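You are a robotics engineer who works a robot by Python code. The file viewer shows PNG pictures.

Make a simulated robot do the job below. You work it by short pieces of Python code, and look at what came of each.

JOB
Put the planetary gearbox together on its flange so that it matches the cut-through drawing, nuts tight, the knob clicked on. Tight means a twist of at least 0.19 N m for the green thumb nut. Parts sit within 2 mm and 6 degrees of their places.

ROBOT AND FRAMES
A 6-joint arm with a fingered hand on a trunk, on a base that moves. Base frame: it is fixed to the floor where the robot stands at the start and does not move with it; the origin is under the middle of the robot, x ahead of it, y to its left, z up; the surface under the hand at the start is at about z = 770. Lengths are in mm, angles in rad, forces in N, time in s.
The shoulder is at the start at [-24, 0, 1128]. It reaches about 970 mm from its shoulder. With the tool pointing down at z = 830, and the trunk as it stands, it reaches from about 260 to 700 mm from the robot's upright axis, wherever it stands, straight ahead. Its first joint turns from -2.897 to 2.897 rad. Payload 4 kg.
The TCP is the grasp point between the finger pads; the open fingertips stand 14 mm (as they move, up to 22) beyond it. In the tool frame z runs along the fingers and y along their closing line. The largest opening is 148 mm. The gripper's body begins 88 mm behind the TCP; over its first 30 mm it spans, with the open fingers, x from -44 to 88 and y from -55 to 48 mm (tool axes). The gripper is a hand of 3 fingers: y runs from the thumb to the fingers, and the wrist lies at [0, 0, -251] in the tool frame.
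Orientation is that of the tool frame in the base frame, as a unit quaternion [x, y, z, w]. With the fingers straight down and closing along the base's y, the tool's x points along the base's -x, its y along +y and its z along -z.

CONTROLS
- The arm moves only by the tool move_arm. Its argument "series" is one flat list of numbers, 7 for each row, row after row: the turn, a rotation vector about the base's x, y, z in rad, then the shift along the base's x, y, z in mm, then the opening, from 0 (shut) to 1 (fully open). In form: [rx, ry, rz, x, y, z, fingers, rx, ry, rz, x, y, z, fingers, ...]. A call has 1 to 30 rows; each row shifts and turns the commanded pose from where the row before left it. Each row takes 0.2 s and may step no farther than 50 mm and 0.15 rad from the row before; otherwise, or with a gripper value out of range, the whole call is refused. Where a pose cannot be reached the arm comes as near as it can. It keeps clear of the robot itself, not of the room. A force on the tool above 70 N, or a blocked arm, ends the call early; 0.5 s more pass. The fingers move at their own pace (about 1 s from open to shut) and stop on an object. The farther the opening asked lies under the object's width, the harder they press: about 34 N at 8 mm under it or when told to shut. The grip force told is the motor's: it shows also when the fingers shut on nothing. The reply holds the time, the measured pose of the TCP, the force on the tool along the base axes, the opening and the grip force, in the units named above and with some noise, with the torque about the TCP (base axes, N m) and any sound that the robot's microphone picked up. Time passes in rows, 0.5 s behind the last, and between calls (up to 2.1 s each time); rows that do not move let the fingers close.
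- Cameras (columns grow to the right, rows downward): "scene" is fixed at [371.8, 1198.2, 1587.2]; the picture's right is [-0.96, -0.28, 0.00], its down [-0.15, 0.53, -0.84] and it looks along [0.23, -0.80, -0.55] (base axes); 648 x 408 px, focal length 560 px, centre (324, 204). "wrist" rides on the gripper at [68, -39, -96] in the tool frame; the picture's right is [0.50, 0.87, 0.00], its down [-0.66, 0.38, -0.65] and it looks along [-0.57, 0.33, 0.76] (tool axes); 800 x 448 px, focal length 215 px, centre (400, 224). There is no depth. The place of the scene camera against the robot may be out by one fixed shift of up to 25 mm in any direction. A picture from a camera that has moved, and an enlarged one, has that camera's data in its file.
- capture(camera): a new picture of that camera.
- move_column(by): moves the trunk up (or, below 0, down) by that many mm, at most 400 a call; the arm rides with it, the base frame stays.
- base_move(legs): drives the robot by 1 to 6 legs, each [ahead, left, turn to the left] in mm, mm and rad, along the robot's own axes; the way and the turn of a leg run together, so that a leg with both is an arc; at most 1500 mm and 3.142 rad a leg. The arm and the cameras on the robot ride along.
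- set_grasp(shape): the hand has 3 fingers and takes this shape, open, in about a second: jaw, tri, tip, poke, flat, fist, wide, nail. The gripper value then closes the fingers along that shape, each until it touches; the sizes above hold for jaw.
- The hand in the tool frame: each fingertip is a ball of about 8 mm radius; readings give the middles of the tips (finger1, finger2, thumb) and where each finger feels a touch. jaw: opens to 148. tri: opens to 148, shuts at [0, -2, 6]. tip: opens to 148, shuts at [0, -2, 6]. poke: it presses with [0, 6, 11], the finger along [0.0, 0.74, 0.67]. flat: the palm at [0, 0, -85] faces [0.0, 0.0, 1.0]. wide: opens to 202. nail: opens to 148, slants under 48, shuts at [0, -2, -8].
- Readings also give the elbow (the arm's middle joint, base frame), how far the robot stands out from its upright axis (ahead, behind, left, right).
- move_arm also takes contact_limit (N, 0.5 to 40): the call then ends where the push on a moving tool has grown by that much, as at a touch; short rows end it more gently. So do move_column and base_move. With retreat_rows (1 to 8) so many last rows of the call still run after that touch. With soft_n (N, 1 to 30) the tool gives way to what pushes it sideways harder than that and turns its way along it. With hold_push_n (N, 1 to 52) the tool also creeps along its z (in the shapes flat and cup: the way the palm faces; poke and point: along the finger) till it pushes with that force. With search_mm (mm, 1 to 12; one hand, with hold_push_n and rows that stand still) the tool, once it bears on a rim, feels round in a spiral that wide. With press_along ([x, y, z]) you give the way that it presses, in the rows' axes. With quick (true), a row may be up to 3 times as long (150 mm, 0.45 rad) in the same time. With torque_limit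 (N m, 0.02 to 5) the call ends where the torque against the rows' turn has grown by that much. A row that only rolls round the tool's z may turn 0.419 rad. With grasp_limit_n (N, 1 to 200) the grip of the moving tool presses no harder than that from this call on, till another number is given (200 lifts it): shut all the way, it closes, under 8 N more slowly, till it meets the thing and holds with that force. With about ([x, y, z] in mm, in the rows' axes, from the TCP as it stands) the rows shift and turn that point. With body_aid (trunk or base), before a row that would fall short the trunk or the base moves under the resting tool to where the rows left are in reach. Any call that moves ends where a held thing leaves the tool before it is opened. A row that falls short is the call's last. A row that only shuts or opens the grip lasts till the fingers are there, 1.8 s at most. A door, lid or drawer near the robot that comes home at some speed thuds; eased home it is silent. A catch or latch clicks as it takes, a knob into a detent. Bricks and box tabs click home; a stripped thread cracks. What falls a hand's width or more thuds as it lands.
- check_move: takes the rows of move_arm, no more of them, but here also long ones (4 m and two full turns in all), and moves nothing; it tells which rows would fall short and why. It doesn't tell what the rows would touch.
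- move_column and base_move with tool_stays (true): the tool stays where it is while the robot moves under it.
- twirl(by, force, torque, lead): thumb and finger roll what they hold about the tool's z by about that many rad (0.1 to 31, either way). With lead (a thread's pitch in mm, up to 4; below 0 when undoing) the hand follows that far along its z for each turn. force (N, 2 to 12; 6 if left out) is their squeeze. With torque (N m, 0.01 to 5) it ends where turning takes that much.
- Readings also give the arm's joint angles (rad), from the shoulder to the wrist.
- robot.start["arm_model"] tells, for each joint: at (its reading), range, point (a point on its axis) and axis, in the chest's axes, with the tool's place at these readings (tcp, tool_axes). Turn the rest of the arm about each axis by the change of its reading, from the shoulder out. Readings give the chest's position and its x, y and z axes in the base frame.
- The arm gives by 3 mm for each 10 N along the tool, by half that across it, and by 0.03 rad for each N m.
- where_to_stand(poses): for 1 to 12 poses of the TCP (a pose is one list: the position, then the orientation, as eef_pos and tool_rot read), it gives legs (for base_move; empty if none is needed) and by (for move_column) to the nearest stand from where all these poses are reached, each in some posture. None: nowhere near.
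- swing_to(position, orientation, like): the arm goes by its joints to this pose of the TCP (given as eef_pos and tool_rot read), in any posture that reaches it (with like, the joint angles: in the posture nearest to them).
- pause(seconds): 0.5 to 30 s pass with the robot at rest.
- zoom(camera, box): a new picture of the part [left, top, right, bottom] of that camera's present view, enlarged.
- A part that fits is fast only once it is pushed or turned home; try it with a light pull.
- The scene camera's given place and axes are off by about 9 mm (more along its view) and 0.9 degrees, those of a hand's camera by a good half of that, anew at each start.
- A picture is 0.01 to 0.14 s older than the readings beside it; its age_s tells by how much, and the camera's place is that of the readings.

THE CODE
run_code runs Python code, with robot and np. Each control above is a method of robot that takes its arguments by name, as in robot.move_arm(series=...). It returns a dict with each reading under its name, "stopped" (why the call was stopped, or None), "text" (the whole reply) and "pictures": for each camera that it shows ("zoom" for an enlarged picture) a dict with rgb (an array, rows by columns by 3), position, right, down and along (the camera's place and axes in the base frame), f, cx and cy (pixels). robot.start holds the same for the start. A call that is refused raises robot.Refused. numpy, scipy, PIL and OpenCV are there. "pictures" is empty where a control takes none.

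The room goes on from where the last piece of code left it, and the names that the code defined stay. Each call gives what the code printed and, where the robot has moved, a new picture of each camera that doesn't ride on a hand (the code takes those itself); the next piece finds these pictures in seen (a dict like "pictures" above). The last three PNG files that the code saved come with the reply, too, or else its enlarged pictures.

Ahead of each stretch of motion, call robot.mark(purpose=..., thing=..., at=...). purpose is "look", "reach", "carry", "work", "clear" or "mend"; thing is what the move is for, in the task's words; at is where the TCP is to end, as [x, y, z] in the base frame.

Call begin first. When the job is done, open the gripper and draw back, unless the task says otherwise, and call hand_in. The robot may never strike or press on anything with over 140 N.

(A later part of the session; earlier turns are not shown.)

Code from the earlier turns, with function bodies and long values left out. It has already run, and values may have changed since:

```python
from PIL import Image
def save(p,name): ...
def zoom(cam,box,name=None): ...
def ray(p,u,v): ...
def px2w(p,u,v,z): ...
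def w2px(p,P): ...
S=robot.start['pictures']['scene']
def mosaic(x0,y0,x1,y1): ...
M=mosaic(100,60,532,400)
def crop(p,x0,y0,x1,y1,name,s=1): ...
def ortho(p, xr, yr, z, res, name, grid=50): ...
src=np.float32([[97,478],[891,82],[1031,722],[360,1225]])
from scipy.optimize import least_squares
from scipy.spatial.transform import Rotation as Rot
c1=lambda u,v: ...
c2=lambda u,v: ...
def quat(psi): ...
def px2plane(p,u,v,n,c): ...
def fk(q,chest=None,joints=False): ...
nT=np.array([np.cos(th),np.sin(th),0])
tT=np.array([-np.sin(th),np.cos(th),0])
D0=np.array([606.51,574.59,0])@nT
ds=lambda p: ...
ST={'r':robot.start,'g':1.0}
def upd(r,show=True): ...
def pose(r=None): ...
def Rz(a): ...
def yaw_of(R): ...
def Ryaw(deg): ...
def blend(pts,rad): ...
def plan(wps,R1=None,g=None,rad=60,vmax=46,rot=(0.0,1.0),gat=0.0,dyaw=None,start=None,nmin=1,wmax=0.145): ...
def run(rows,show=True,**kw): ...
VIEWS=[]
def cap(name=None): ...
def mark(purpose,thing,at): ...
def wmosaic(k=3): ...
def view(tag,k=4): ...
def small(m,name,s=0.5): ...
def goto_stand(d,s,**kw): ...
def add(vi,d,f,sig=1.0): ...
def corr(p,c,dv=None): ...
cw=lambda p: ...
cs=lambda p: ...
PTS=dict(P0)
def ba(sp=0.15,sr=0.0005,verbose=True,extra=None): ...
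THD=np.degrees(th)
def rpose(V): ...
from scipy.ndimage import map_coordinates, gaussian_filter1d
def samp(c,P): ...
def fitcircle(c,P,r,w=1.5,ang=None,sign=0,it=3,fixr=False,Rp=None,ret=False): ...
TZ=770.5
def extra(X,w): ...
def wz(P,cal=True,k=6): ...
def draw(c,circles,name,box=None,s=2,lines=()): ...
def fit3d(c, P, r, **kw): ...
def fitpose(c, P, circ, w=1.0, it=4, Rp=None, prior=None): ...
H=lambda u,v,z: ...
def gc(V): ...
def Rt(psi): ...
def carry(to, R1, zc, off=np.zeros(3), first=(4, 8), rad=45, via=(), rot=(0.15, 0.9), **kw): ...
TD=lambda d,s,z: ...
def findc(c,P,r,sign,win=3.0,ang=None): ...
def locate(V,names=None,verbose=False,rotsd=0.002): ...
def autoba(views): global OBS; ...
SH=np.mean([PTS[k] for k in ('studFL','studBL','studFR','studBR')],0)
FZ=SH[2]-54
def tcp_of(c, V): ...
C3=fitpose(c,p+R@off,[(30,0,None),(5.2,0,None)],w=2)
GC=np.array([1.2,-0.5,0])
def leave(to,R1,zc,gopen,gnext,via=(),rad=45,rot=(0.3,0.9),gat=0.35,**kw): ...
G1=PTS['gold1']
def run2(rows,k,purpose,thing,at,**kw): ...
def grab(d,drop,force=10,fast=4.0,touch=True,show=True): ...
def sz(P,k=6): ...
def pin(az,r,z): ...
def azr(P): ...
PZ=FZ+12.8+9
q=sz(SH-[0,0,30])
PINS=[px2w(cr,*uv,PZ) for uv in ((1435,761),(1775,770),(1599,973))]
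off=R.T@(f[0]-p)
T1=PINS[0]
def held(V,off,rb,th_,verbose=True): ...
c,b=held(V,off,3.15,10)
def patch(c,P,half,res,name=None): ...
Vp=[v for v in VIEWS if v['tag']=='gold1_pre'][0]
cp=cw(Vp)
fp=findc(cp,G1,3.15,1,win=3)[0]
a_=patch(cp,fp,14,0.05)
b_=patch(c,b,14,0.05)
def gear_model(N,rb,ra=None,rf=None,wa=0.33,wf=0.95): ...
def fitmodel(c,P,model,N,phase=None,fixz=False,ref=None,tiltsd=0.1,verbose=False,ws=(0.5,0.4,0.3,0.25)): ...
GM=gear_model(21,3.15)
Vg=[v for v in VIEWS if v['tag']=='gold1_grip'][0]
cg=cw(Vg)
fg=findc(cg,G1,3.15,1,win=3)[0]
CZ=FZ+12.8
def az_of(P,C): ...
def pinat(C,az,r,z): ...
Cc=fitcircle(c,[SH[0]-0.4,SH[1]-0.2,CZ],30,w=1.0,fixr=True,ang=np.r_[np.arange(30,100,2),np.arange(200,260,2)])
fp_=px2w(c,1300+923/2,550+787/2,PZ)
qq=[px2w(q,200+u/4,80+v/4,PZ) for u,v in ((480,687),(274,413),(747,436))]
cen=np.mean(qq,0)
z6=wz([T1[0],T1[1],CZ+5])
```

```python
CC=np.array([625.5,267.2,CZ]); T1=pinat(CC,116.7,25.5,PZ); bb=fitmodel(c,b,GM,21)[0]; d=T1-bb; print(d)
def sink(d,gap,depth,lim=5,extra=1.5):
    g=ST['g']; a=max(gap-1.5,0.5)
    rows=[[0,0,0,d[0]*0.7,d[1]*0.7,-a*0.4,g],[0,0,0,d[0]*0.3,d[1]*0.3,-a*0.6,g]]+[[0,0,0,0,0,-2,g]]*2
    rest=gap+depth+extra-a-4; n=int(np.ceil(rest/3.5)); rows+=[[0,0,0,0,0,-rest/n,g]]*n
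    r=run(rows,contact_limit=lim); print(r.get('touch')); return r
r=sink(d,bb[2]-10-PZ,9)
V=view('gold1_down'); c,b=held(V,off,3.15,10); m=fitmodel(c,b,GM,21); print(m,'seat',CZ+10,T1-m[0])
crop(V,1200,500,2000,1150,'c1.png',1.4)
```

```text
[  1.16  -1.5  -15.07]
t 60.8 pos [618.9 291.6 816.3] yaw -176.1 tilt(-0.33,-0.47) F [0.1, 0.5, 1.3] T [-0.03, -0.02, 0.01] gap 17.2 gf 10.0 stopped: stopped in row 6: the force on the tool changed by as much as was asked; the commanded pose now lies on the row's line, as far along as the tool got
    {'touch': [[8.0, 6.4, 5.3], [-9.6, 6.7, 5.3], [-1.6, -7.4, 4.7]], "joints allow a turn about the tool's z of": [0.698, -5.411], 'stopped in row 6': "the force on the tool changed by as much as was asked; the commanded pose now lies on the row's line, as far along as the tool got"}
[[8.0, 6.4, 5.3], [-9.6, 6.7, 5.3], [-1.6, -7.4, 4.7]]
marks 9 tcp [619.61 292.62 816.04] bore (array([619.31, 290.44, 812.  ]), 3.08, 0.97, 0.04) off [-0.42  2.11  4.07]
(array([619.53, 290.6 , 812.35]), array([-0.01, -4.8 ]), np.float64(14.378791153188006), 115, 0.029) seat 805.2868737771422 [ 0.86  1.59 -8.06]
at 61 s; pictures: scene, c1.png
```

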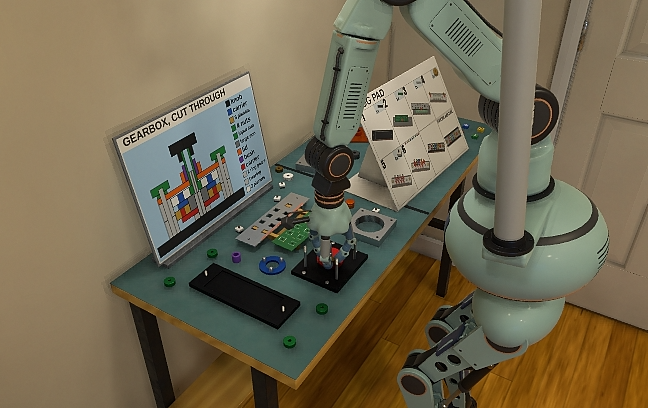

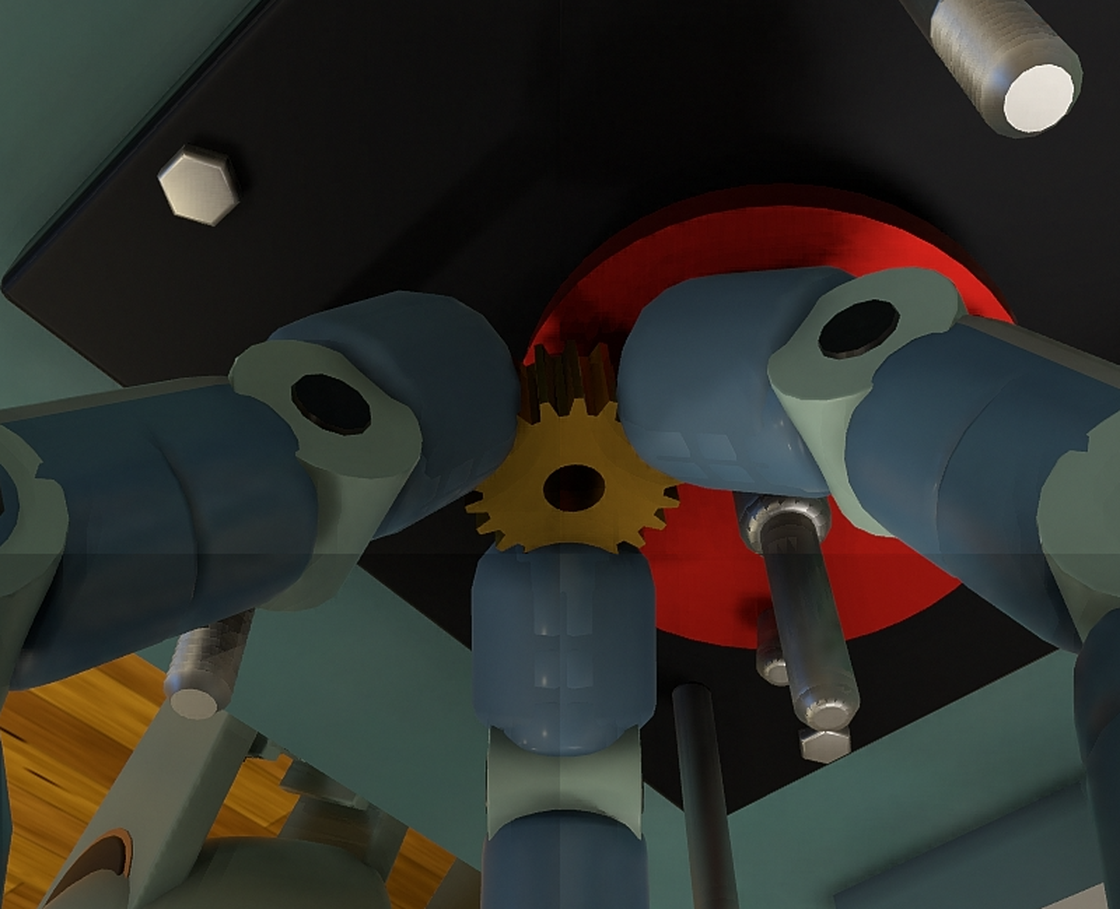

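```python
r=run([[0,0,0,0.8,1.3,0,0]]+[[0,0,0,0,0,-2,0]]*4,contact_limit=6); print(r.get('touch'))
V=view('gold1_down2'); c,b=held(V,off,3.15,10); m=fitmodel(c,b,GM,21); print(m,'seat',CZ+10,T1-m[0])
crop(V,1200,500,2000,1150,'c1.png',1.4)
```

```text
t 62.1 pos [621.5 292.3 815.5] yaw -176.1 tilt(-0.33,-0.47) F [0.2, 0.2, 1.6] T [-0.02, -0.02, -0.03] gap 16.9 gf 10.1 stopped: stopped in row 4: the force on the tool changed by as much as was asked; the commanded pose now lies on the row's line, as far along as the tool got
    {'touch': [[8.3, 5.6, 4.9], [-9.8, 7.0, 4.6], [-0.8, -8.0, 6.0]], "joints allow a turn about the tool's z of": [0.698, -5.411], 'stopped in row 4': "the force on the tool changed by as much as was asked; the commanded pose now lies on the row's line, as far along as the tool got"}
[[8.3, 5.6, 4.9], [-9.8, 7.0, 4.6], [-0.8, -8.0, 6.0]]
marks 9 tcp [621.08 293.19 814.88] bore (array([620.32, 290.56, 810.83]), 3.12, 0.58, 0.04) off [-0.91  2.54  4.07]
(array([621.08, 291.1 , 812.  ]), array([ 2.32, -6.96]), np.float64(16.05964982833805), 126, 0.03) seat 805.2868737771422 [-0.68  1.09 -7.71]
at 62 s; pictures: scene, c1.png
```

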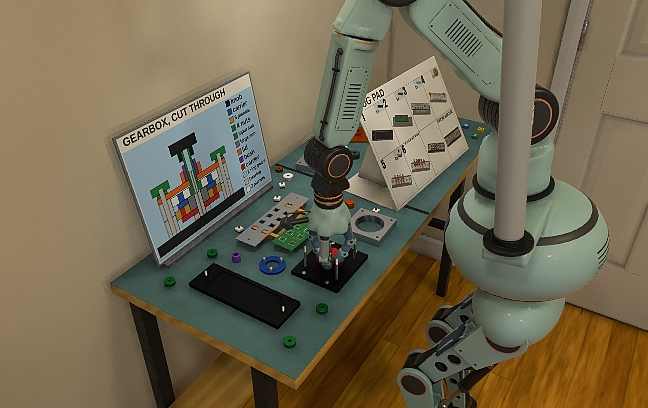

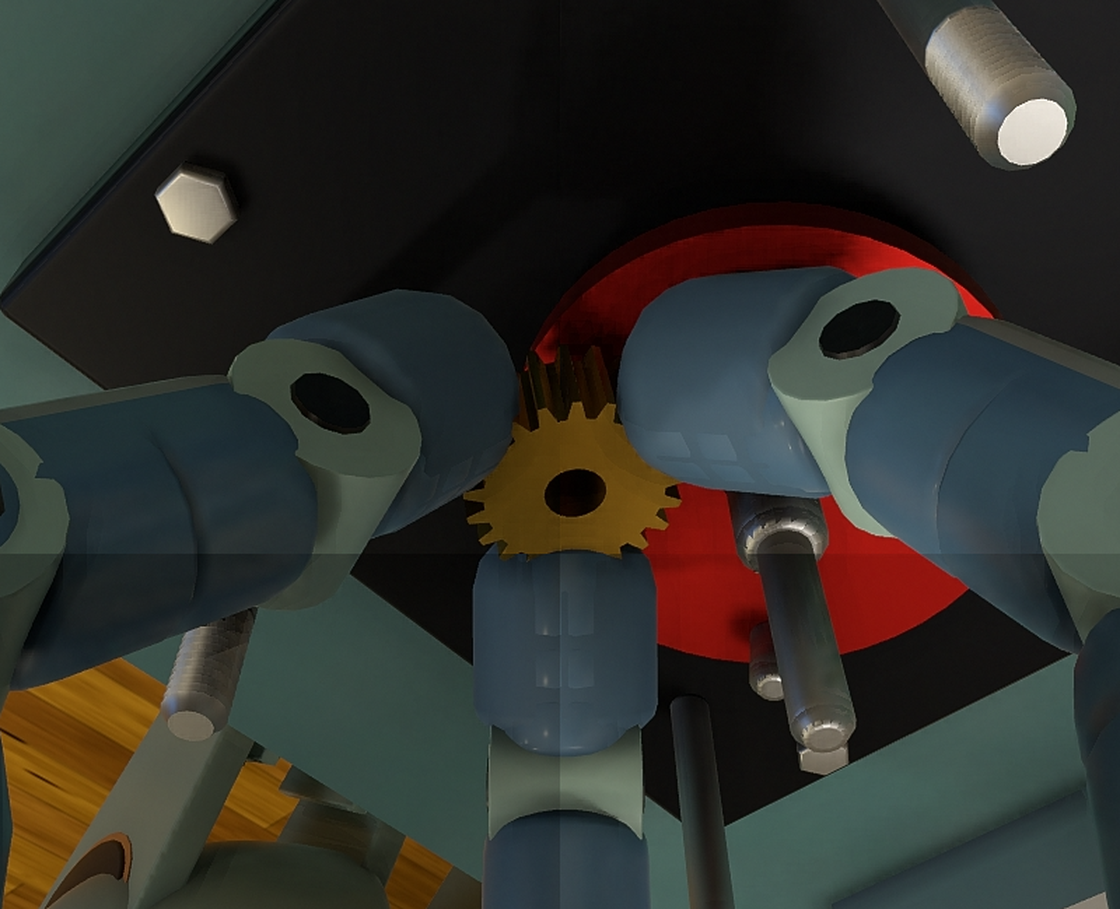

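```python
for tag in ('gold1_over','gold1_down','gold1_down2'):
    Vx=[v for v in VIEWS if v['tag']==tag][0]; cx_=locate(Vx)[0]
    print(tag,fitpose(cx_,CC,[(30,0,np.r_[np.arange(20,95,1.5),np.arange(200,250,1.5)])],w=2.5,it=6))
q=sz(SH-[0,0,30]); draw(q,[(pinat(CC,a,25.5,PZ),2) for a in (-3.3,116.7,236.7)]+[(SH,2),(CC,30)],'c1.png',box=(180,80,460,360),s=4)
draw(c,[(pinat(CC,a,25.5,PZ),2) for a in (-3.3,116.7,236.7)]+[(SH,2),(CC,30)],'c2.png',box=(1450,600,2000,1100),s=2.4)
```

```text
gold1_over (array([625.38, 267.18, 795.05]), array([0.09, 0.14]), 0.99)
gold1_down (array([625.64, 267.64, 796.75]), array([-2.08,  8.24]), 1.0)
gold1_down2 (array([625.7 , 267.65, 796.72]), array([-1.95,  7.82]), 1.0)
at 62 s; pictures: c1.png, c2.png
```

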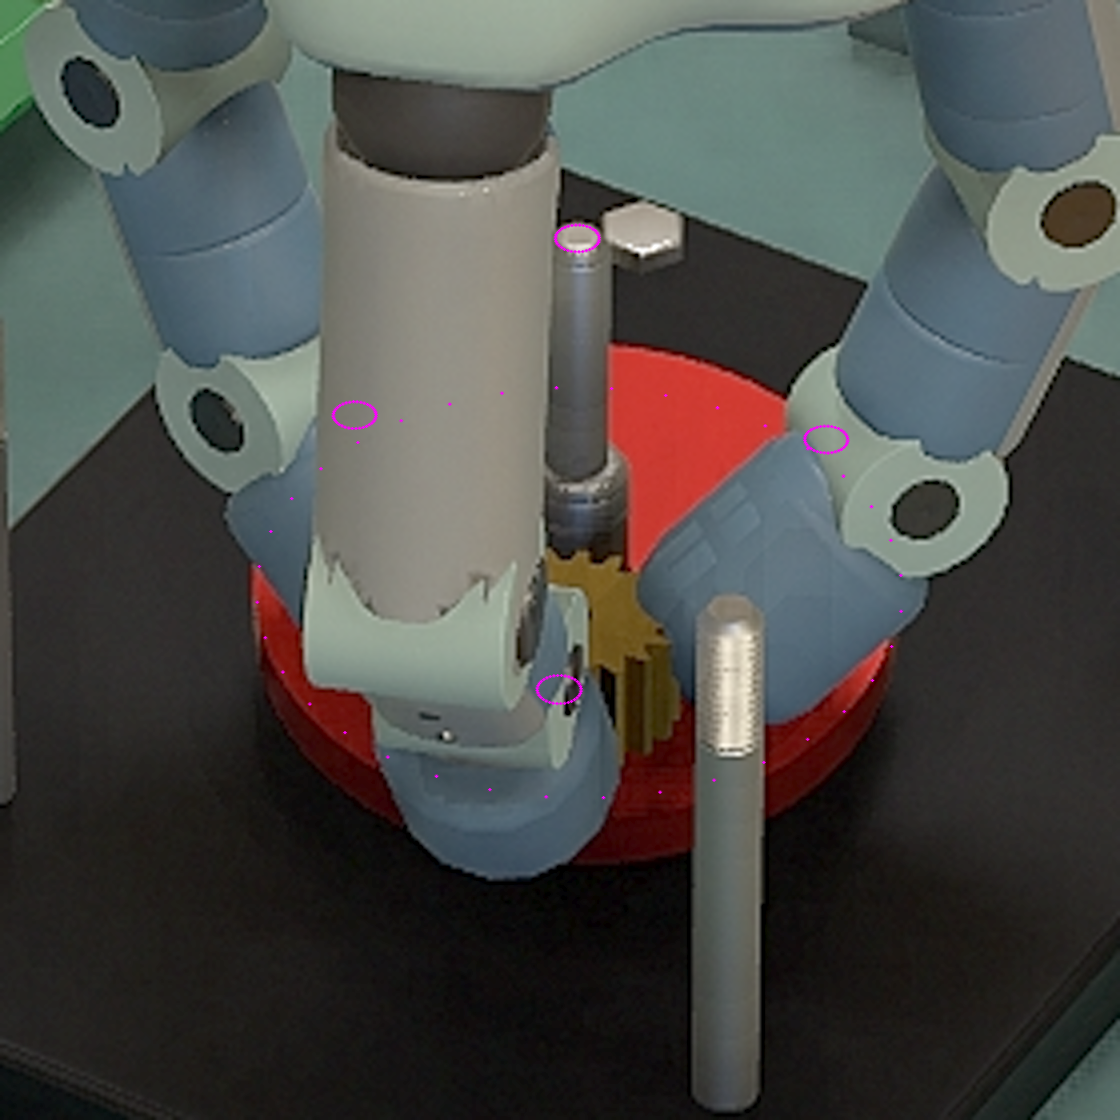

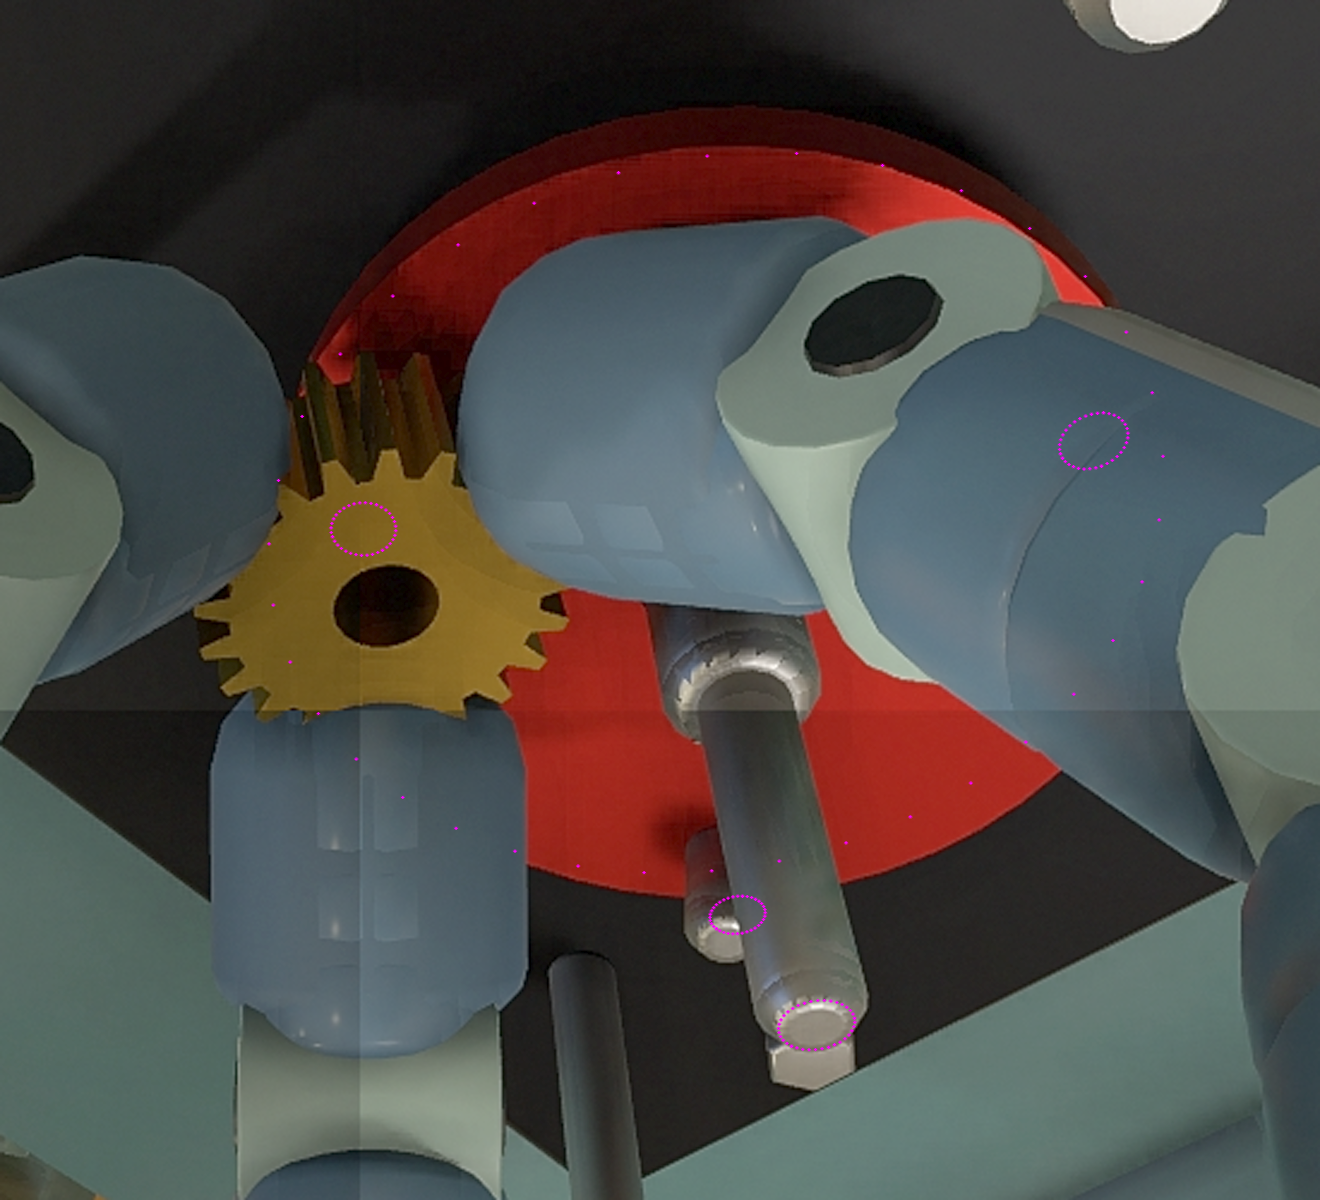

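```python
mark('mend','gold planet',[620,293,818])
p,R=tcp_of(c,V); n=np.array([np.sin(np.radians(m[1][0])),np.sin(np.radians(m[1][1])),1]); n/=np.linalg.norm(n)
bot=m[0]-10*n; print(bot,bot-p)
rv=np.array([n[1],-n[0],0])
r=run([[0,0,0,0,0,2,0],list(rv/3)+[0,0.1,1.2,0],list(rv/3)+[0,0.1,0.6,0],list(rv/3)+[0,0.1,0,0]],about=[float(x) for x in bot-p]); print(r.get('touch'))
def held2(V,off,GMx,N,rb):
    c,good=locate(V); p,R=tcp_of(c,V); f=findc(c,p+R@off,rb,1,win=3.5); m=fitmodel(c,f[0],GMx,N); m=fitmodel(c,m[0],GMx,N,phase=np.radians(m[2])) if m[4]>0.05 else m
    n=np.array([np.sin(np.radians(m[1][0])),np.sin(np.radians(m[1][1])),1]); n/=np.linalg.norm(n)
    print('marks',len(good),'tcp',p,'top',m[0],'tilt',m[1],'fit',m[3:],'off',R.T@(m[0]-p)); return c,m[0],n,R.T@(m[0]-p)
V=view('gold1_up'); c,top,n,off=held2(V,np.array([-0.4,2.0,2.9]),GM,21,3.15); print('bottom',top-10*n)
Cf=fitpose(c,CC,[(30,0,np.r_[np.arange(20,95,1.5),np.arange(200,250,1.5)])],w=2.5,it=6); print(Cf)
draw(c,[(pinat(Cf[0],a,25.5,PZ),2) for a in (-3.3,116.7,236.7)]+[(SH,2),(Cf[0],30)],'c2.png',box=(1450,600,2000,1100),s=2.4)
```

```text
[620.67 292.3  802.08] [ -0.41  -0.89 -12.79]
t 63.4 pos [619.8 294.1 819. ] yaw -176.2 tilt(2.18,-7.14) F [0.1, 0.0, -0.2] T [0.0, 0.0, 0.0] gap 17.1 gf 9.9 stopped: None
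    {'touch': [[8.2, 6.2, 5.2], [-9.8, 7.5, 5.0], [-1.7, -7.8, 6.4]], "joints allow a turn about the tool's z of": [0.175, -5.76]}
[[8.2, 6.2, 5.2], [-9.8, 7.5, 5.0], [-1.7, -7.8, 6.4]]
marks 11 tcp [620.85 294.12 818.84] top [621.09 292.04 816.11] tilt [-0.28  1.08] fit (122, 0.029) off [0.02 1.73 2.97]
bottom [621.14 291.86 806.11]
(array([625.91, 266.85, 795.1 ]), array([-0.  ,  0.15]), 1.0)
at 63 s; pictures: scene, c2.png
```

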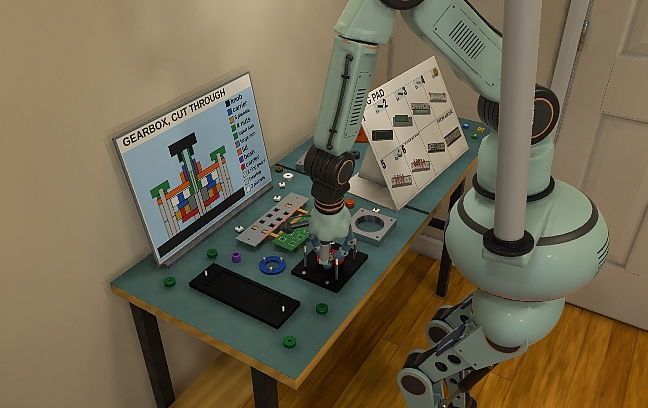

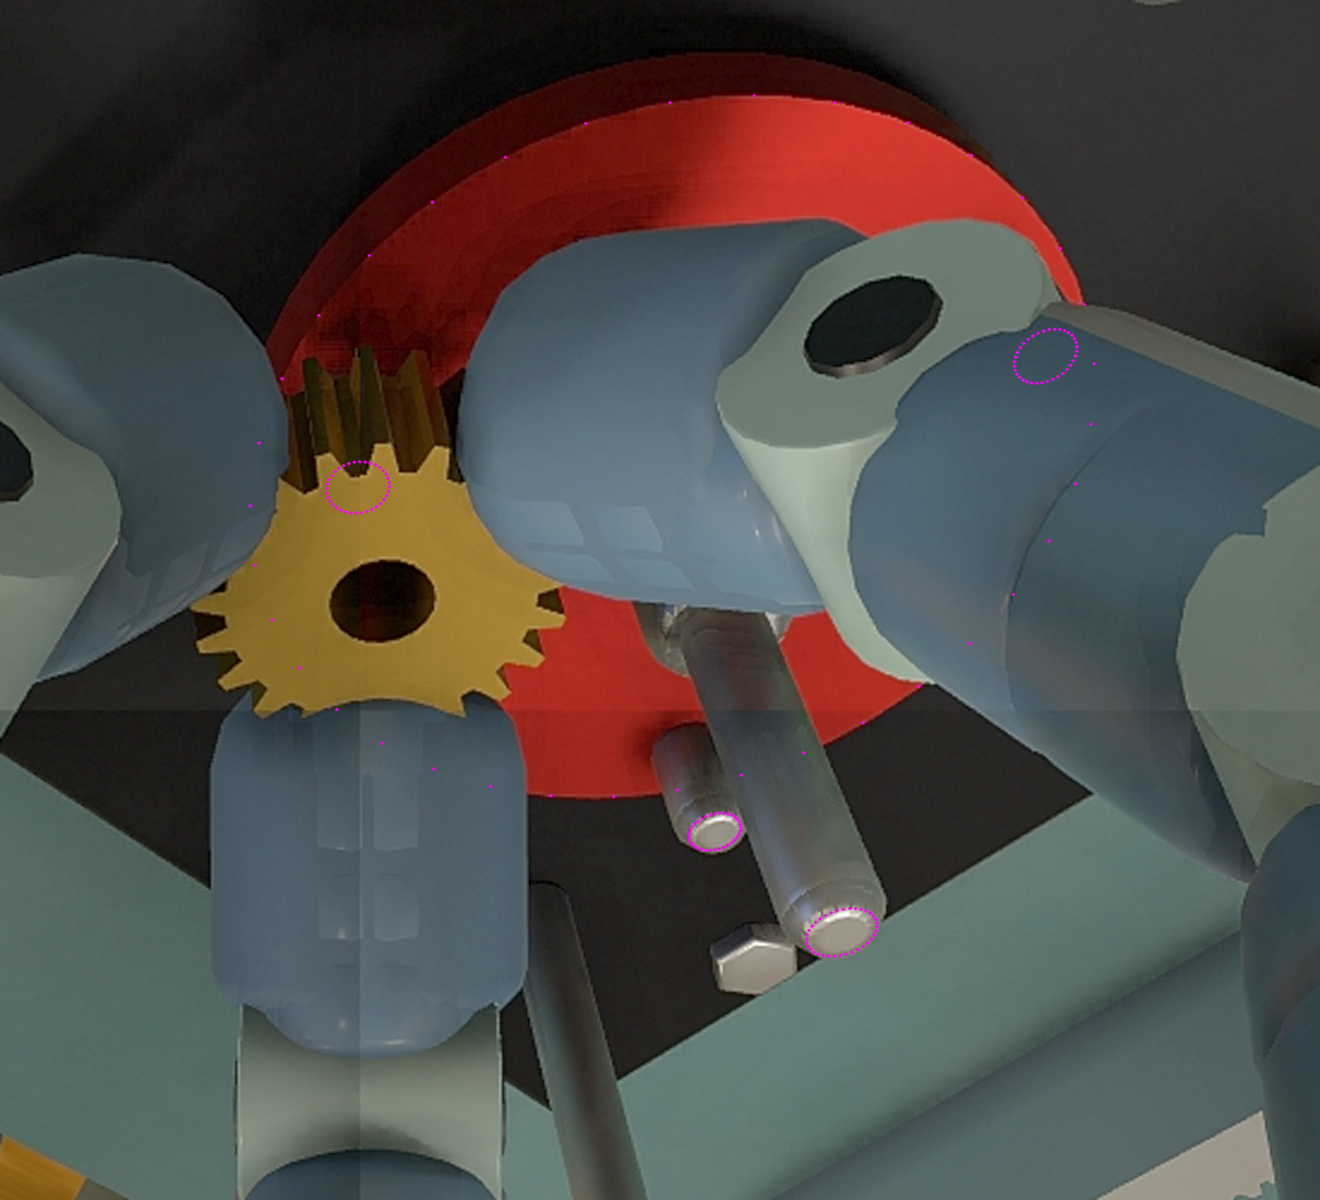

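```python
CC=Cf[0].copy(); T1=pinat(CC,116.6,25.5+0.6,PZ); d=T1-(top-10*n); print(d)
mark('carry','gold planet',[620.7,294.5,810])
r=run([[0,0,0,d[0],d[1],-1.0,0]]+[[0,0,0,0,0,-1.5,0]]*2+[[0,0,0,0,0,-2,0]]*2,contact_limit=3); print(r.get('touch'))
V=view('gold1_down3'); c,top,n,off=held2(V,off,GM,21,3.15); print('bottom',top-10*n)
Cf=fitpose(c,CC,[(30,0,np.r_[np.arange(20,95,1.5),np.arange(200,250,1.5)])],w=2.5,it=6); print(Cf)
crop(V,1200,500,2000,1150,'c1.png',1.4)
```

```text
[-0.41  0.58 -1.82]
t 64.8 pos [619.1 295.  809.9] yaw -176.2 tilt(2.18,-7.14) F [0.5, 0.3, -0.7] T [0.02, -0.01, -0.01] gap 16.9 gf 9.8 stopped: None
    {'touch': [[8.8, 5.0, 5.0], [-8.4, 7.2, 5.0], [-1.4, -8.5, 5.5]], "joints allow a turn about the tool's z of": [0.175, -5.76]}
[[8.8, 5.0, 5.0], [-8.4, 7.2, 5.0], [-1.4, -8.5, 5.5]]
marks 10 tcp [620.53 295.01 810.93] top [620.84 293.11 808.14] tilt [0.23 2.42] fit (118, 0.029) off [0.1  1.56 3.01]
bottom [620.8  292.69 798.15]
(array([626.02, 267.87, 795.7 ]), array([-0.29, -0.14]), 0.92)
at 65 s; pictures: scene, c1.png
```

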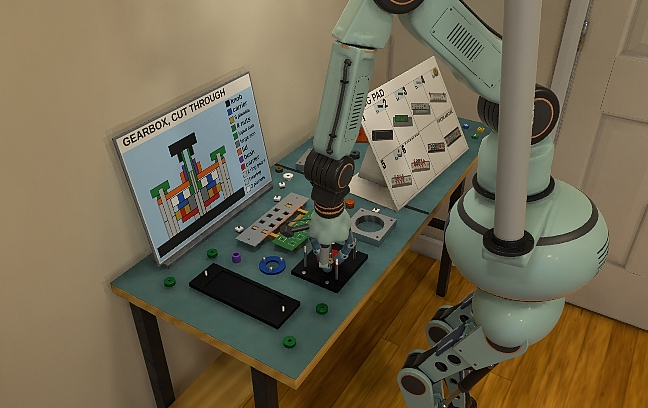

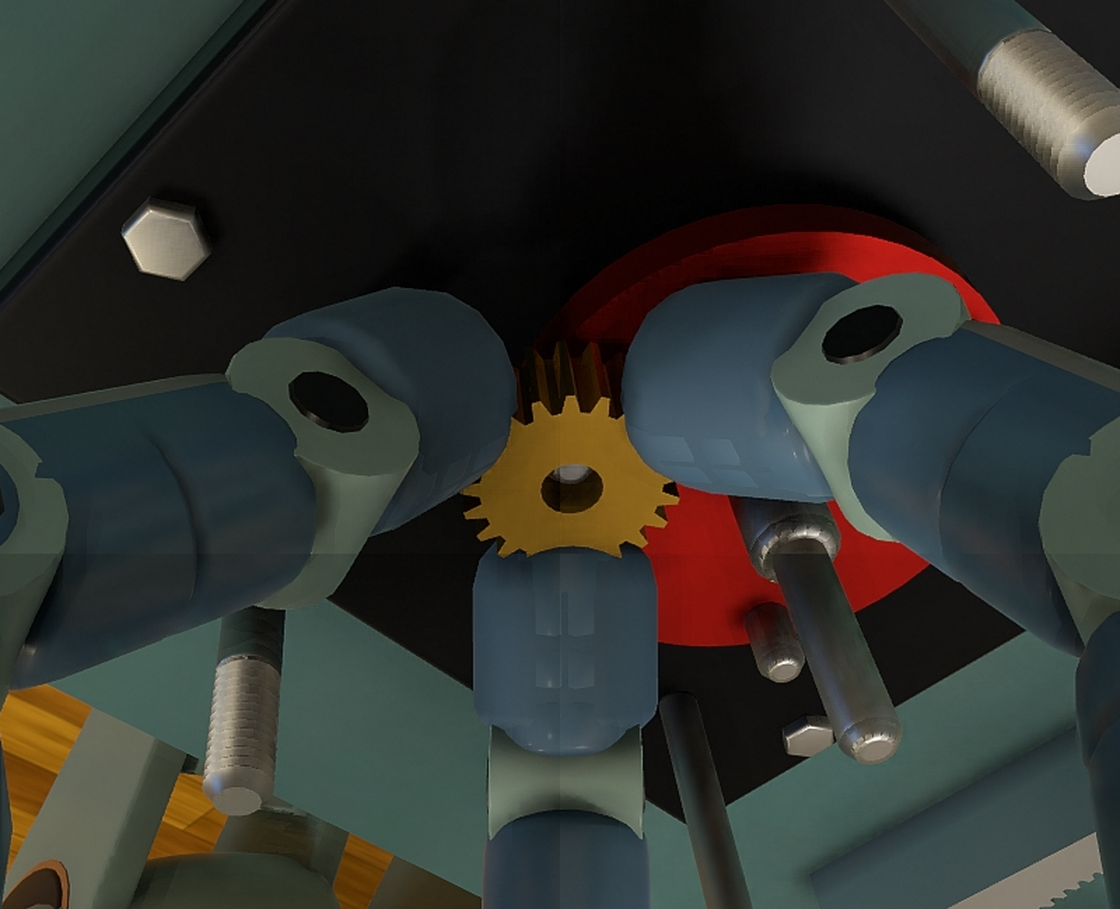

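```python
Mc=cs(M)
BL=px2w(Mc,*c2(1258,820),TZ); BR=px2w(Mc,2213,537,TZ); e=(BR-BL)/np.linalg.norm(BR-BL); dd=ray(Mc,1513,256); TL=Mc['position']+((BL-Mc['position'])@e)/(dd@e)*dd
print('card',ds(BL),ds(BR),ds(TL),TL[2])
def tri(obs):
    A=np.zeros((3,3)); b=np.zeros(3)
    for c_,u,v in obs:
        d=ray(c_,u,v); Pm=np.eye(3)-np.outer(d,d); A+=Pm; b+=Pm@c_['position']
    return np.linalg.solve(A,b)
# wall: room corner line seen from the scene camera and the hand camera
def vline(obs):
    A=[];b=[]
    for c_,u,v in obs:
        d=ray(c_,u,v); n=np.array([-d[1],d[0]]); n/=np.linalg.norm(n); A.append(n); b.append(n@c_['position'][:2])
    return np.linalg.lstsq(np.array(A),np.array(b),rcond=None)[0]
Vr=[v for v in VIEWS if v['tag']=='red_over'][0]
w_=vline([(cs(S),330+383/6,10/6),(cs(S),330+358/6,400/6),(cw(VIEWS[2]),1100+432/1.5,780+1170/1.5),(cw(Vr),2*1360,2*752)]); print('corner',ds([*w_,0]))
for c_,u,v in ((cs(S),330+370/6,200/6),(cw(VIEWS[2]),1100+432/1.5,780+1170/1.5),(cw(Vr),2*1360,2*752)): print([ds(px2plane(c_,u,v,tT,s_)) for s_ in (-640,-660,-680)])
cl=cw(VIEWS[1]); print('wall foot',ds(px2w(cl,2*745,2*565,0)),ds(px2w(cl,2*850,2*500,0)),ds(px2w(cl,2*600,2*490,0)))
crop(VIEWS[1],1100,850,1900,1250,'c1.png',1.8)
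Vq=[v for v in VIEWS if v['tag']=='red_pre'][0]; crop(Vq,2200,0,3200,1792,'c2.png',0.7)
```

```text
card (61.5, 146.6) (20.2, -275.1) (211.8, 131.9) 1033.3861801822136
corner (498.8, -698.2)
[(472.7, -640.0), (481.9, -660.0), (491.0, -680.0)]
[(479.2, -640.0), (486.0, -660.0), (492.8, -680.0)]
[(481.0, -640.0), (487.1, -660.0), (493.2, -680.0)]
wall foot (561.7, -749.9) (571.9, -189.0) (-77.6, -762.4)
at 65 s; pictures: c1.png, c2.png
```

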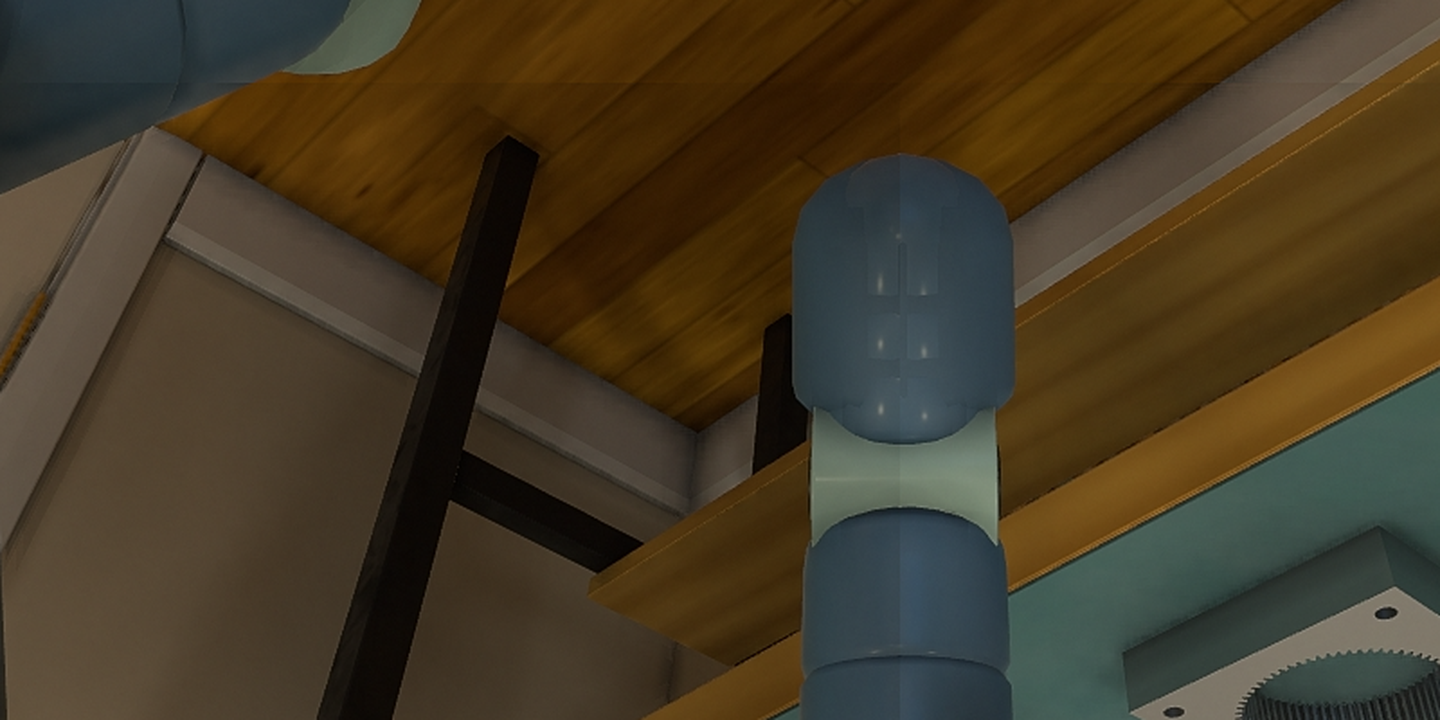

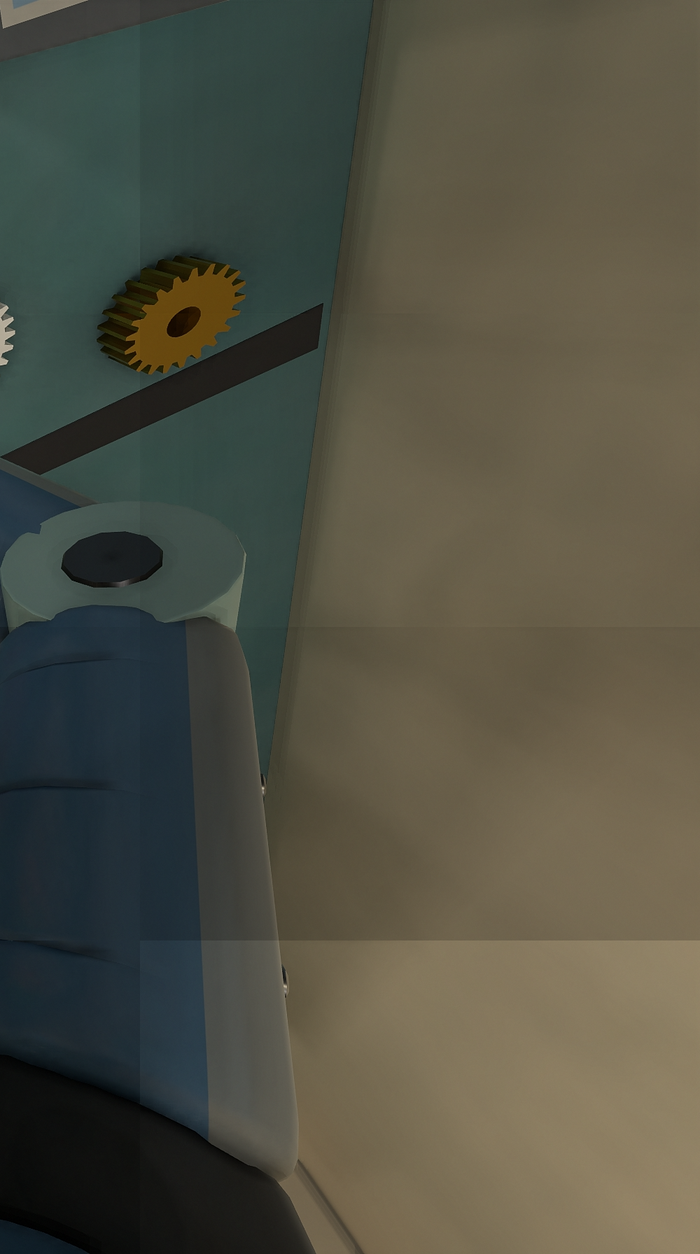

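```python
for u,v in ((697,432),(755,398),(1015,220),(1345,0),(500,320),(205,155)): print(ds(px2w(cl,1100+u/1.8,850+v/1.8,0)))
DW=490
TRr=TL+(BR-BL)
def rect_dist(P,O,a,b):
    la,lb=np.linalg.norm(a),np.linalg.norm(b); u=np.clip((P-O)@a/la**2,0,1); v=np.clip((P-O)@b/lb**2,0,1)
    return np.linalg.norm(P-(O+u[:,None]*a+v[:,None]*b),axis=1)
def tri_pts(A,B,C,n=25): return np.array([A+(B-A)*i/n+(C-A)*j/n for i in range(n+1) for j in range(n+1-i)])
gv=px2w(Mc,*c2(875,480),TZ+2); ec=(BR-BL)/np.linalg.norm(BR-BL); sg=(gv-BL)@ec; print('gusset',ds(gv),sg)
GUS=np.vstack([tri_pts(BL+ec*s_,gv+ec*(s_-sg),TL+ec*s_) for s_ in (sg,np.linalg.norm(BR-BL)-sg)])
Rb=[ray(Mc,*s_) for s_ in src]; tb=least_squares(lambda t:np.r_[t[0]*Rb[0]-t[1]*Rb[1]+t[2]*Rb[2]-t[3]*Rb[3],(Mc['position']+t[3]*Rb[3])[2]-780],[1300]*4).x
BD=[Mc['position']+tb[i]*Rb[i] for i in range(4)]; print('board',[ds(x)+(round(x[2]),) for x in BD])
def chest(r=None): r=r or ST['r']; return (np.array(r['chest position']),np.array(r['chest axes']).T)
def ik(p,R,q,ch):
    idx=[0,1,3,4,5,6]
    def f(x):
        qq=np.zeros(7); qq[idx]=x; pp,RR=fk(qq,ch); return np.r_[(pp-p)/200,Rot.from_matrix(RR@R.T).as_rotvec()]
    s=least_squares(f,np.array(q)[idx],method='lm'); qq=np.zeros(7); qq[idx]=s.x; return qq,np.linalg.norm(s.fun[:3])*200
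def spheres(q,ch,rt=25):
    p,R,J=fk(q,ch,True); out=[]
    def seg(a,b,r,nm,n=8):
        for u in np.linspace(0,1,n): out.append((a+(b-a)*u,r,nm))
    seg(J[1],J[3],58,'upper'); seg(J[3],J[4],55,'elbow',3); seg(J[4],J[5],42,'fore',12)
    ax=np.cross(J[5]-J[4],R[:,2]); ax/=np.linalg.norm(ax); seg(J[5]-ax*18,J[5]+ax*18,43,'wrist',3)
    seg(p+R@[0,0,-215],p+R@[0,0,-190],44,'block',2); seg(p+R@[0,0,-180],p+R@[0,0,-110],35,'hand',4)
    for a in (30,150,270):
        e=np.array([np.cos(np.radians(a)),np.sin(np.radians(a)),0]); k=55+max(0,rt-32)*0.45
        seg(p+R@(e*33+[0,0,-100]),p+R@(e*k+[0,0,-37]),13,'finger',6); seg(p+R@(e*k+[0,0,-37]),p+R@(e*rt+[0,0,6]),11,'finger',6)
    seg(p+R@[50,-29,-108],p+R@[77,-44,-108],19,'camera',3)
    return np.array([o[0] for o in out]),np.array([o[1] for o in out]),[o[2] for o in out]
def clearance(Pp,Rs,rt=25,ch=None,q=None):
    ch=ch or chest(); q=np.array(ST['r']['joint angles']) if q is None else q; best={}; Q=[]; emax=0
    for i,(p,R) in enumerate(zip(Pp,Rs)):
        q,err=ik(p,R,q,ch); Q.append(q); emax=max(emax,err); P,r,nm=spheres(q,ch,rt)
        for k,dv in (('card',rect_dist(P,BL,BR-BL,TL-BL)),('gusset',np.linalg.norm(P[:,None]-GUS[None],axis=2).min(1)),('wall',DW-(P@nT-D0)),('board',rect_dist(P,BD[3]+(BD[3]-BD[2])*0.015,(BD[2]-BD[3])*1.03,(BD[0]-BD[3])*1.02))):
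            dv=dv-r; j=dv.argmin()
            if k not in best or dv[j]<best[k][0]: best[k]=(round(float(dv[j]),1),nm[j],i)
    Q=np.array(Q); print(best,'ikerr %.1f'%emax,'q min',Q.min(0),'max',Q.max(0)); return Q
def tilt(R,dn=0,dt=0):
    # lean the hand's top by dn deg toward the wall and dt deg to the left
    return Rot.from_rotvec(np.radians(dn)*tT-np.radians(dt)*nT).as_matrix()@R
for nm,P_,Rl in (('gold2',TD(280,72,785),[Rt(-150),Rt(-120),Rt(-180)]),('gold3',TD(441.5,136,785),[Rt(-90),Rt(-210),tilt(Rt(-210),-4),tilt(Rt(-150),-5)]),('sun',TD(298,-50,790),[Rt(-150),Rt(-120)]),('white2',TD(396,157,785),[Rt(-150),Rt(-210)])):
    for R_ in Rl:
        print(nm,round(np.degrees(yaw_of(R_))-THD)); clearance([P_+[0,0,h] for h in (300,250,200,150,100,50,0)],[R_]*7)
```

```text
(471.8, -651.0)
(477.7, -562.5)
(475.7, -186.7)
(478.8, 185.6)
(212.6, -649.5)
(-112.0, -650.8)
gusset (232.4, 47.9) 81.61410733565735
board [(476.2, 623.5, 1078), (473.9, 200.5, 1078), (420.5, 201.0, 780), (422.9, 624.0, 780)]
gold2 -150
{'card': (27.1, 'fore', 6), 'gusset': (21.5, 'finger', 6), 'wall': (142.0, 'finger', 6), 'board': (104.1, 'camera', 6)} ikerr 0.0 q min [0.23 0.21 0.   1.74 0.04 0.4  0.76] max [0.25 0.75 0.   1.9  0.08 1.07 0.79]
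gold2 -120
{'card': (13.2, 'finger', 2), 'gusset': (28.1, 'wrist', 6), 'wall': (149.4, 'finger', 6), 'board': (124.1, 'finger', 6)} ikerr 0.0 q min [0.23 0.21 0.   1.74 0.04 0.4  0.23] max [0.25 0.75 0.   1.9  0.08 1.07 0.26]
gold2 180
{'card': (18.1, 'finger', 2), 'gusset': (-5.6, 'finger', 6), 'wall': (114.0, 'camera', 6), 'board': (94.8, 'camera', 6)} ikerr 0.0 q min [0.23 0.21 0.   1.74 0.04 0.4  1.28] max [0.25 0.75 0.   1.9  0.08 1.07 1.31]
gold3 -90
{'card': (120.3, 'fore', 6), 'gusset': (149.8, 'elbow', 6), 'wall': (4.1, 'wrist', 1), 'board': (-1.8, 'finger', 1)} ikerr 0.0 q min [ 0.08  0.63  0.    1.03  0.01  0.8  -0.08] max [ 0.08  1.01  0.    1.24  0.01  1.35 -0.08]
gold3 150
{'card': (120.3, 'fore', 6), 'gusset': (149.8, 'elbow', 6), 'wall': (-59.2, 'camera', 0), 'board': (-1.8, 'finger', 1)} ikerr 0.0 q min [0.08 0.63 0.   1.03 0.01 0.8  2.02] max [0.08 1.01 0.   1.24 0.01 1.35 2.02]
gold3 150
{'card': (115.8, 'fore', 6), 'gusset': (146.0, 'fore', 6), 'wall': (-51.4, 'camera', 6), 'board': (-2.1, 'finger', 2)} ikerr 0.0 q min [0.08 0.57 0.   1.14 0.02 0.68 2.01] max [0.08 0.97 0.   1.33 0.02 1.23 2.01]
gold3 -150
{'card': (114.3, 'fore', 6), 'gusset': (144.7, 'fore', 6), 'wall': (-16.1, 'finger', 0), 'board': (-18.1, 'camera', 3)} ikerr 0.0 q min [0.08 0.56 0.   1.16 0.02 0.65 0.96] max [0.08 0.96 0.   1.35 0.03 1.2  0.97]
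sun -150
{'card': (52.0, 'fore', 6), 'gusset': (54.1, 'finger', 6), 'wall': (124.0, 'finger', 6), 'board': (175.1, 'camera', 6)} ikerr 0.0 q min [0.44 0.36 0.   1.5  0.06 0.55 0.52] max [0.47 0.83 0.   1.68 0.11 1.16 0.56]
sun -120
{'card': (40.8, 'finger', 2), 'gusset': (61.0, 'camera', 6), 'wall': (131.4, 'finger', 6), 'board': (191.1, 'camera', 6)} ikerr 0.0 q min [ 0.44  0.36  0.    1.5   6.35  0.55 -6.28] max [ 0.47  0.83  0.    1.68  6.39  1.16 -6.25]
white2 -150
{'card': (107.4, 'fore', 6), 'gusset': (140.4, 'finger', 6), 'wall': (26.0, 'finger', 6), 'board': (-18.4, 'camera', 6)} ikerr 0.0 q min [0.04 0.48 0.   1.3  0.01 0.66 1.  ] max [0.05 0.91 0.   1.47 0.01 1.24 1.  ]
white2 150
{'card': (107.4, 'fore', 6), 'gusset': (144.1, 'finger', 6), 'wall': (-13.7, 'camera', 0), 'board': (-8.5, 'finger', 6)} ikerr 0.0 q min [0.04 0.48 0.   1.3  0.01 0.66 2.05] max [0.05 0.91 0.   1.47 0.01 1.24 2.05]
at 65 s; pictures: none, as the robot has not moved
```

```python
r=run([[0,0,0,0,-0.3,-2.2,0]],contact_limit=3)
G2=PTS['gold2'].copy(); print(G2,ds(G2))
mark('clear','gold planet',[620,295,880])
p,R=pose(); ST['g']=27/148
tgt=G2-Rt(-90)@GC*[1,1,0]; tgt[2]=808
rows,Pp,Rs=plan([[p[0],p[1]+3,885],TD(290,190,885),[tgt[0],tgt[1],865],tgt],Rt(-90),g=30/148,gat=0.4,rad=45,start=(p+[0,0,1.5],R),rot=(0.15,0.8))
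rows[:,6]=29/148
Q=clearance(Pp,Rs); print(len(rows))
```

```text
t 65.4 pos [621.6 294.4 809.7] yaw -176.2 tilt(2.18,-7.14) F [-0.6, 1.6, 0.5] T [0.01, 0.02, 0.03] gap 16.9 gf 9.9 stopped: None
    {'touch': [[9.4, 4.8, 5.2], [-10.0, 5.3, 5.9], [-1.6, -8.1, 6.0]], "joints allow a turn about the tool's z of": [0.175, -5.76]}
[ 708.45 -117.21  780.91] (279.2, 72.0)
{'card': (29.6, 'block', 15), 'gusset': (9.2, 'finger', 16), 'wall': (158.4, 'finger', 11), 'board': (111.6, 'finger', 11)} ikerr 0.0 q min [-0.84  0.4   0.    1.88 -0.7   0.35 -0.29] max [0.23 0.69 0.   2.23 0.07 0.56 2.75]
16
at 65 s; pictures: scene
```

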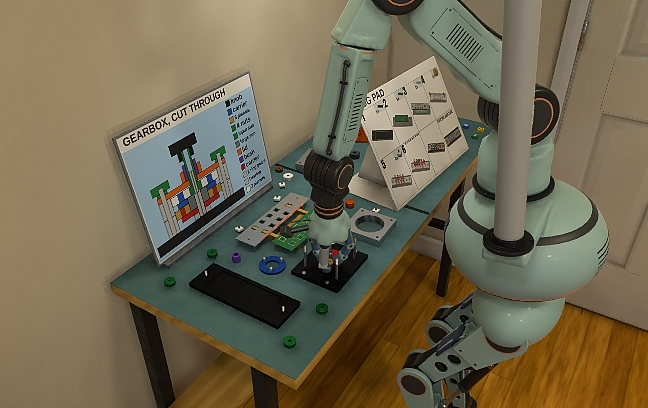

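```python
rows,Pp,Rs=plan([[p[0],p[1]+3,885],TD(305,215,885),[tgt[0]+6,tgt[1],865],tgt],Rt(-90),rad=45,start=(p+[0,0,1.5],R),rot=(0.15,0.8),vmax=40)
rows[:,6]=29/148; Q=clearance(Pp,Rs)
mark('reach','gold planet',[G2[0],G2[1],785])
r=run([[0,0,0,0,0,0,29/148],[0,0,0,0,0,1.5,29/148]]+rows.tolist())
V=view('gold2_pre'); small(V,'c2.png'); c=cw(V)
f=findc(c,G2,3.15,1,win=5); print(f,f[0]-gc(V))
q=sz(SH-[0,0,30]); draw(q,[(SH,2),(CC,30)],'c1.png',box=(180,80,460,360),s=3)
```

```text
{'card': (30.3, 'block', 17), 'gusset': (9.2, 'finger', 17), 'wall': (141.9, 'finger', 11), 'board': (95.8, 'finger', 11)} ikerr 0.0 q min [-0.84  0.41  0.    1.88 -0.7   0.35 -0.29] max [0.23 0.69 0.   2.21 0.07 0.58 2.75]
t 70.3 pos [ 706.5 -116.6  808.3] yaw -105.1 tilt(0.02,0.16) F [0.1, 0.2, -0.3] T [-0.02, -0.01, 0.01] gap 30.5 gf 0.0 stopped: None
    {"joints allow a turn about the tool's z of": [3.316, -2.618]}
(array([ 707.4 , -116.15,  780.91]), 3.14, 1.0, 0.04) [  0.33  -0.75 -27.3 ]
at 70 s; pictures: scene, c2.png, c1.png
```

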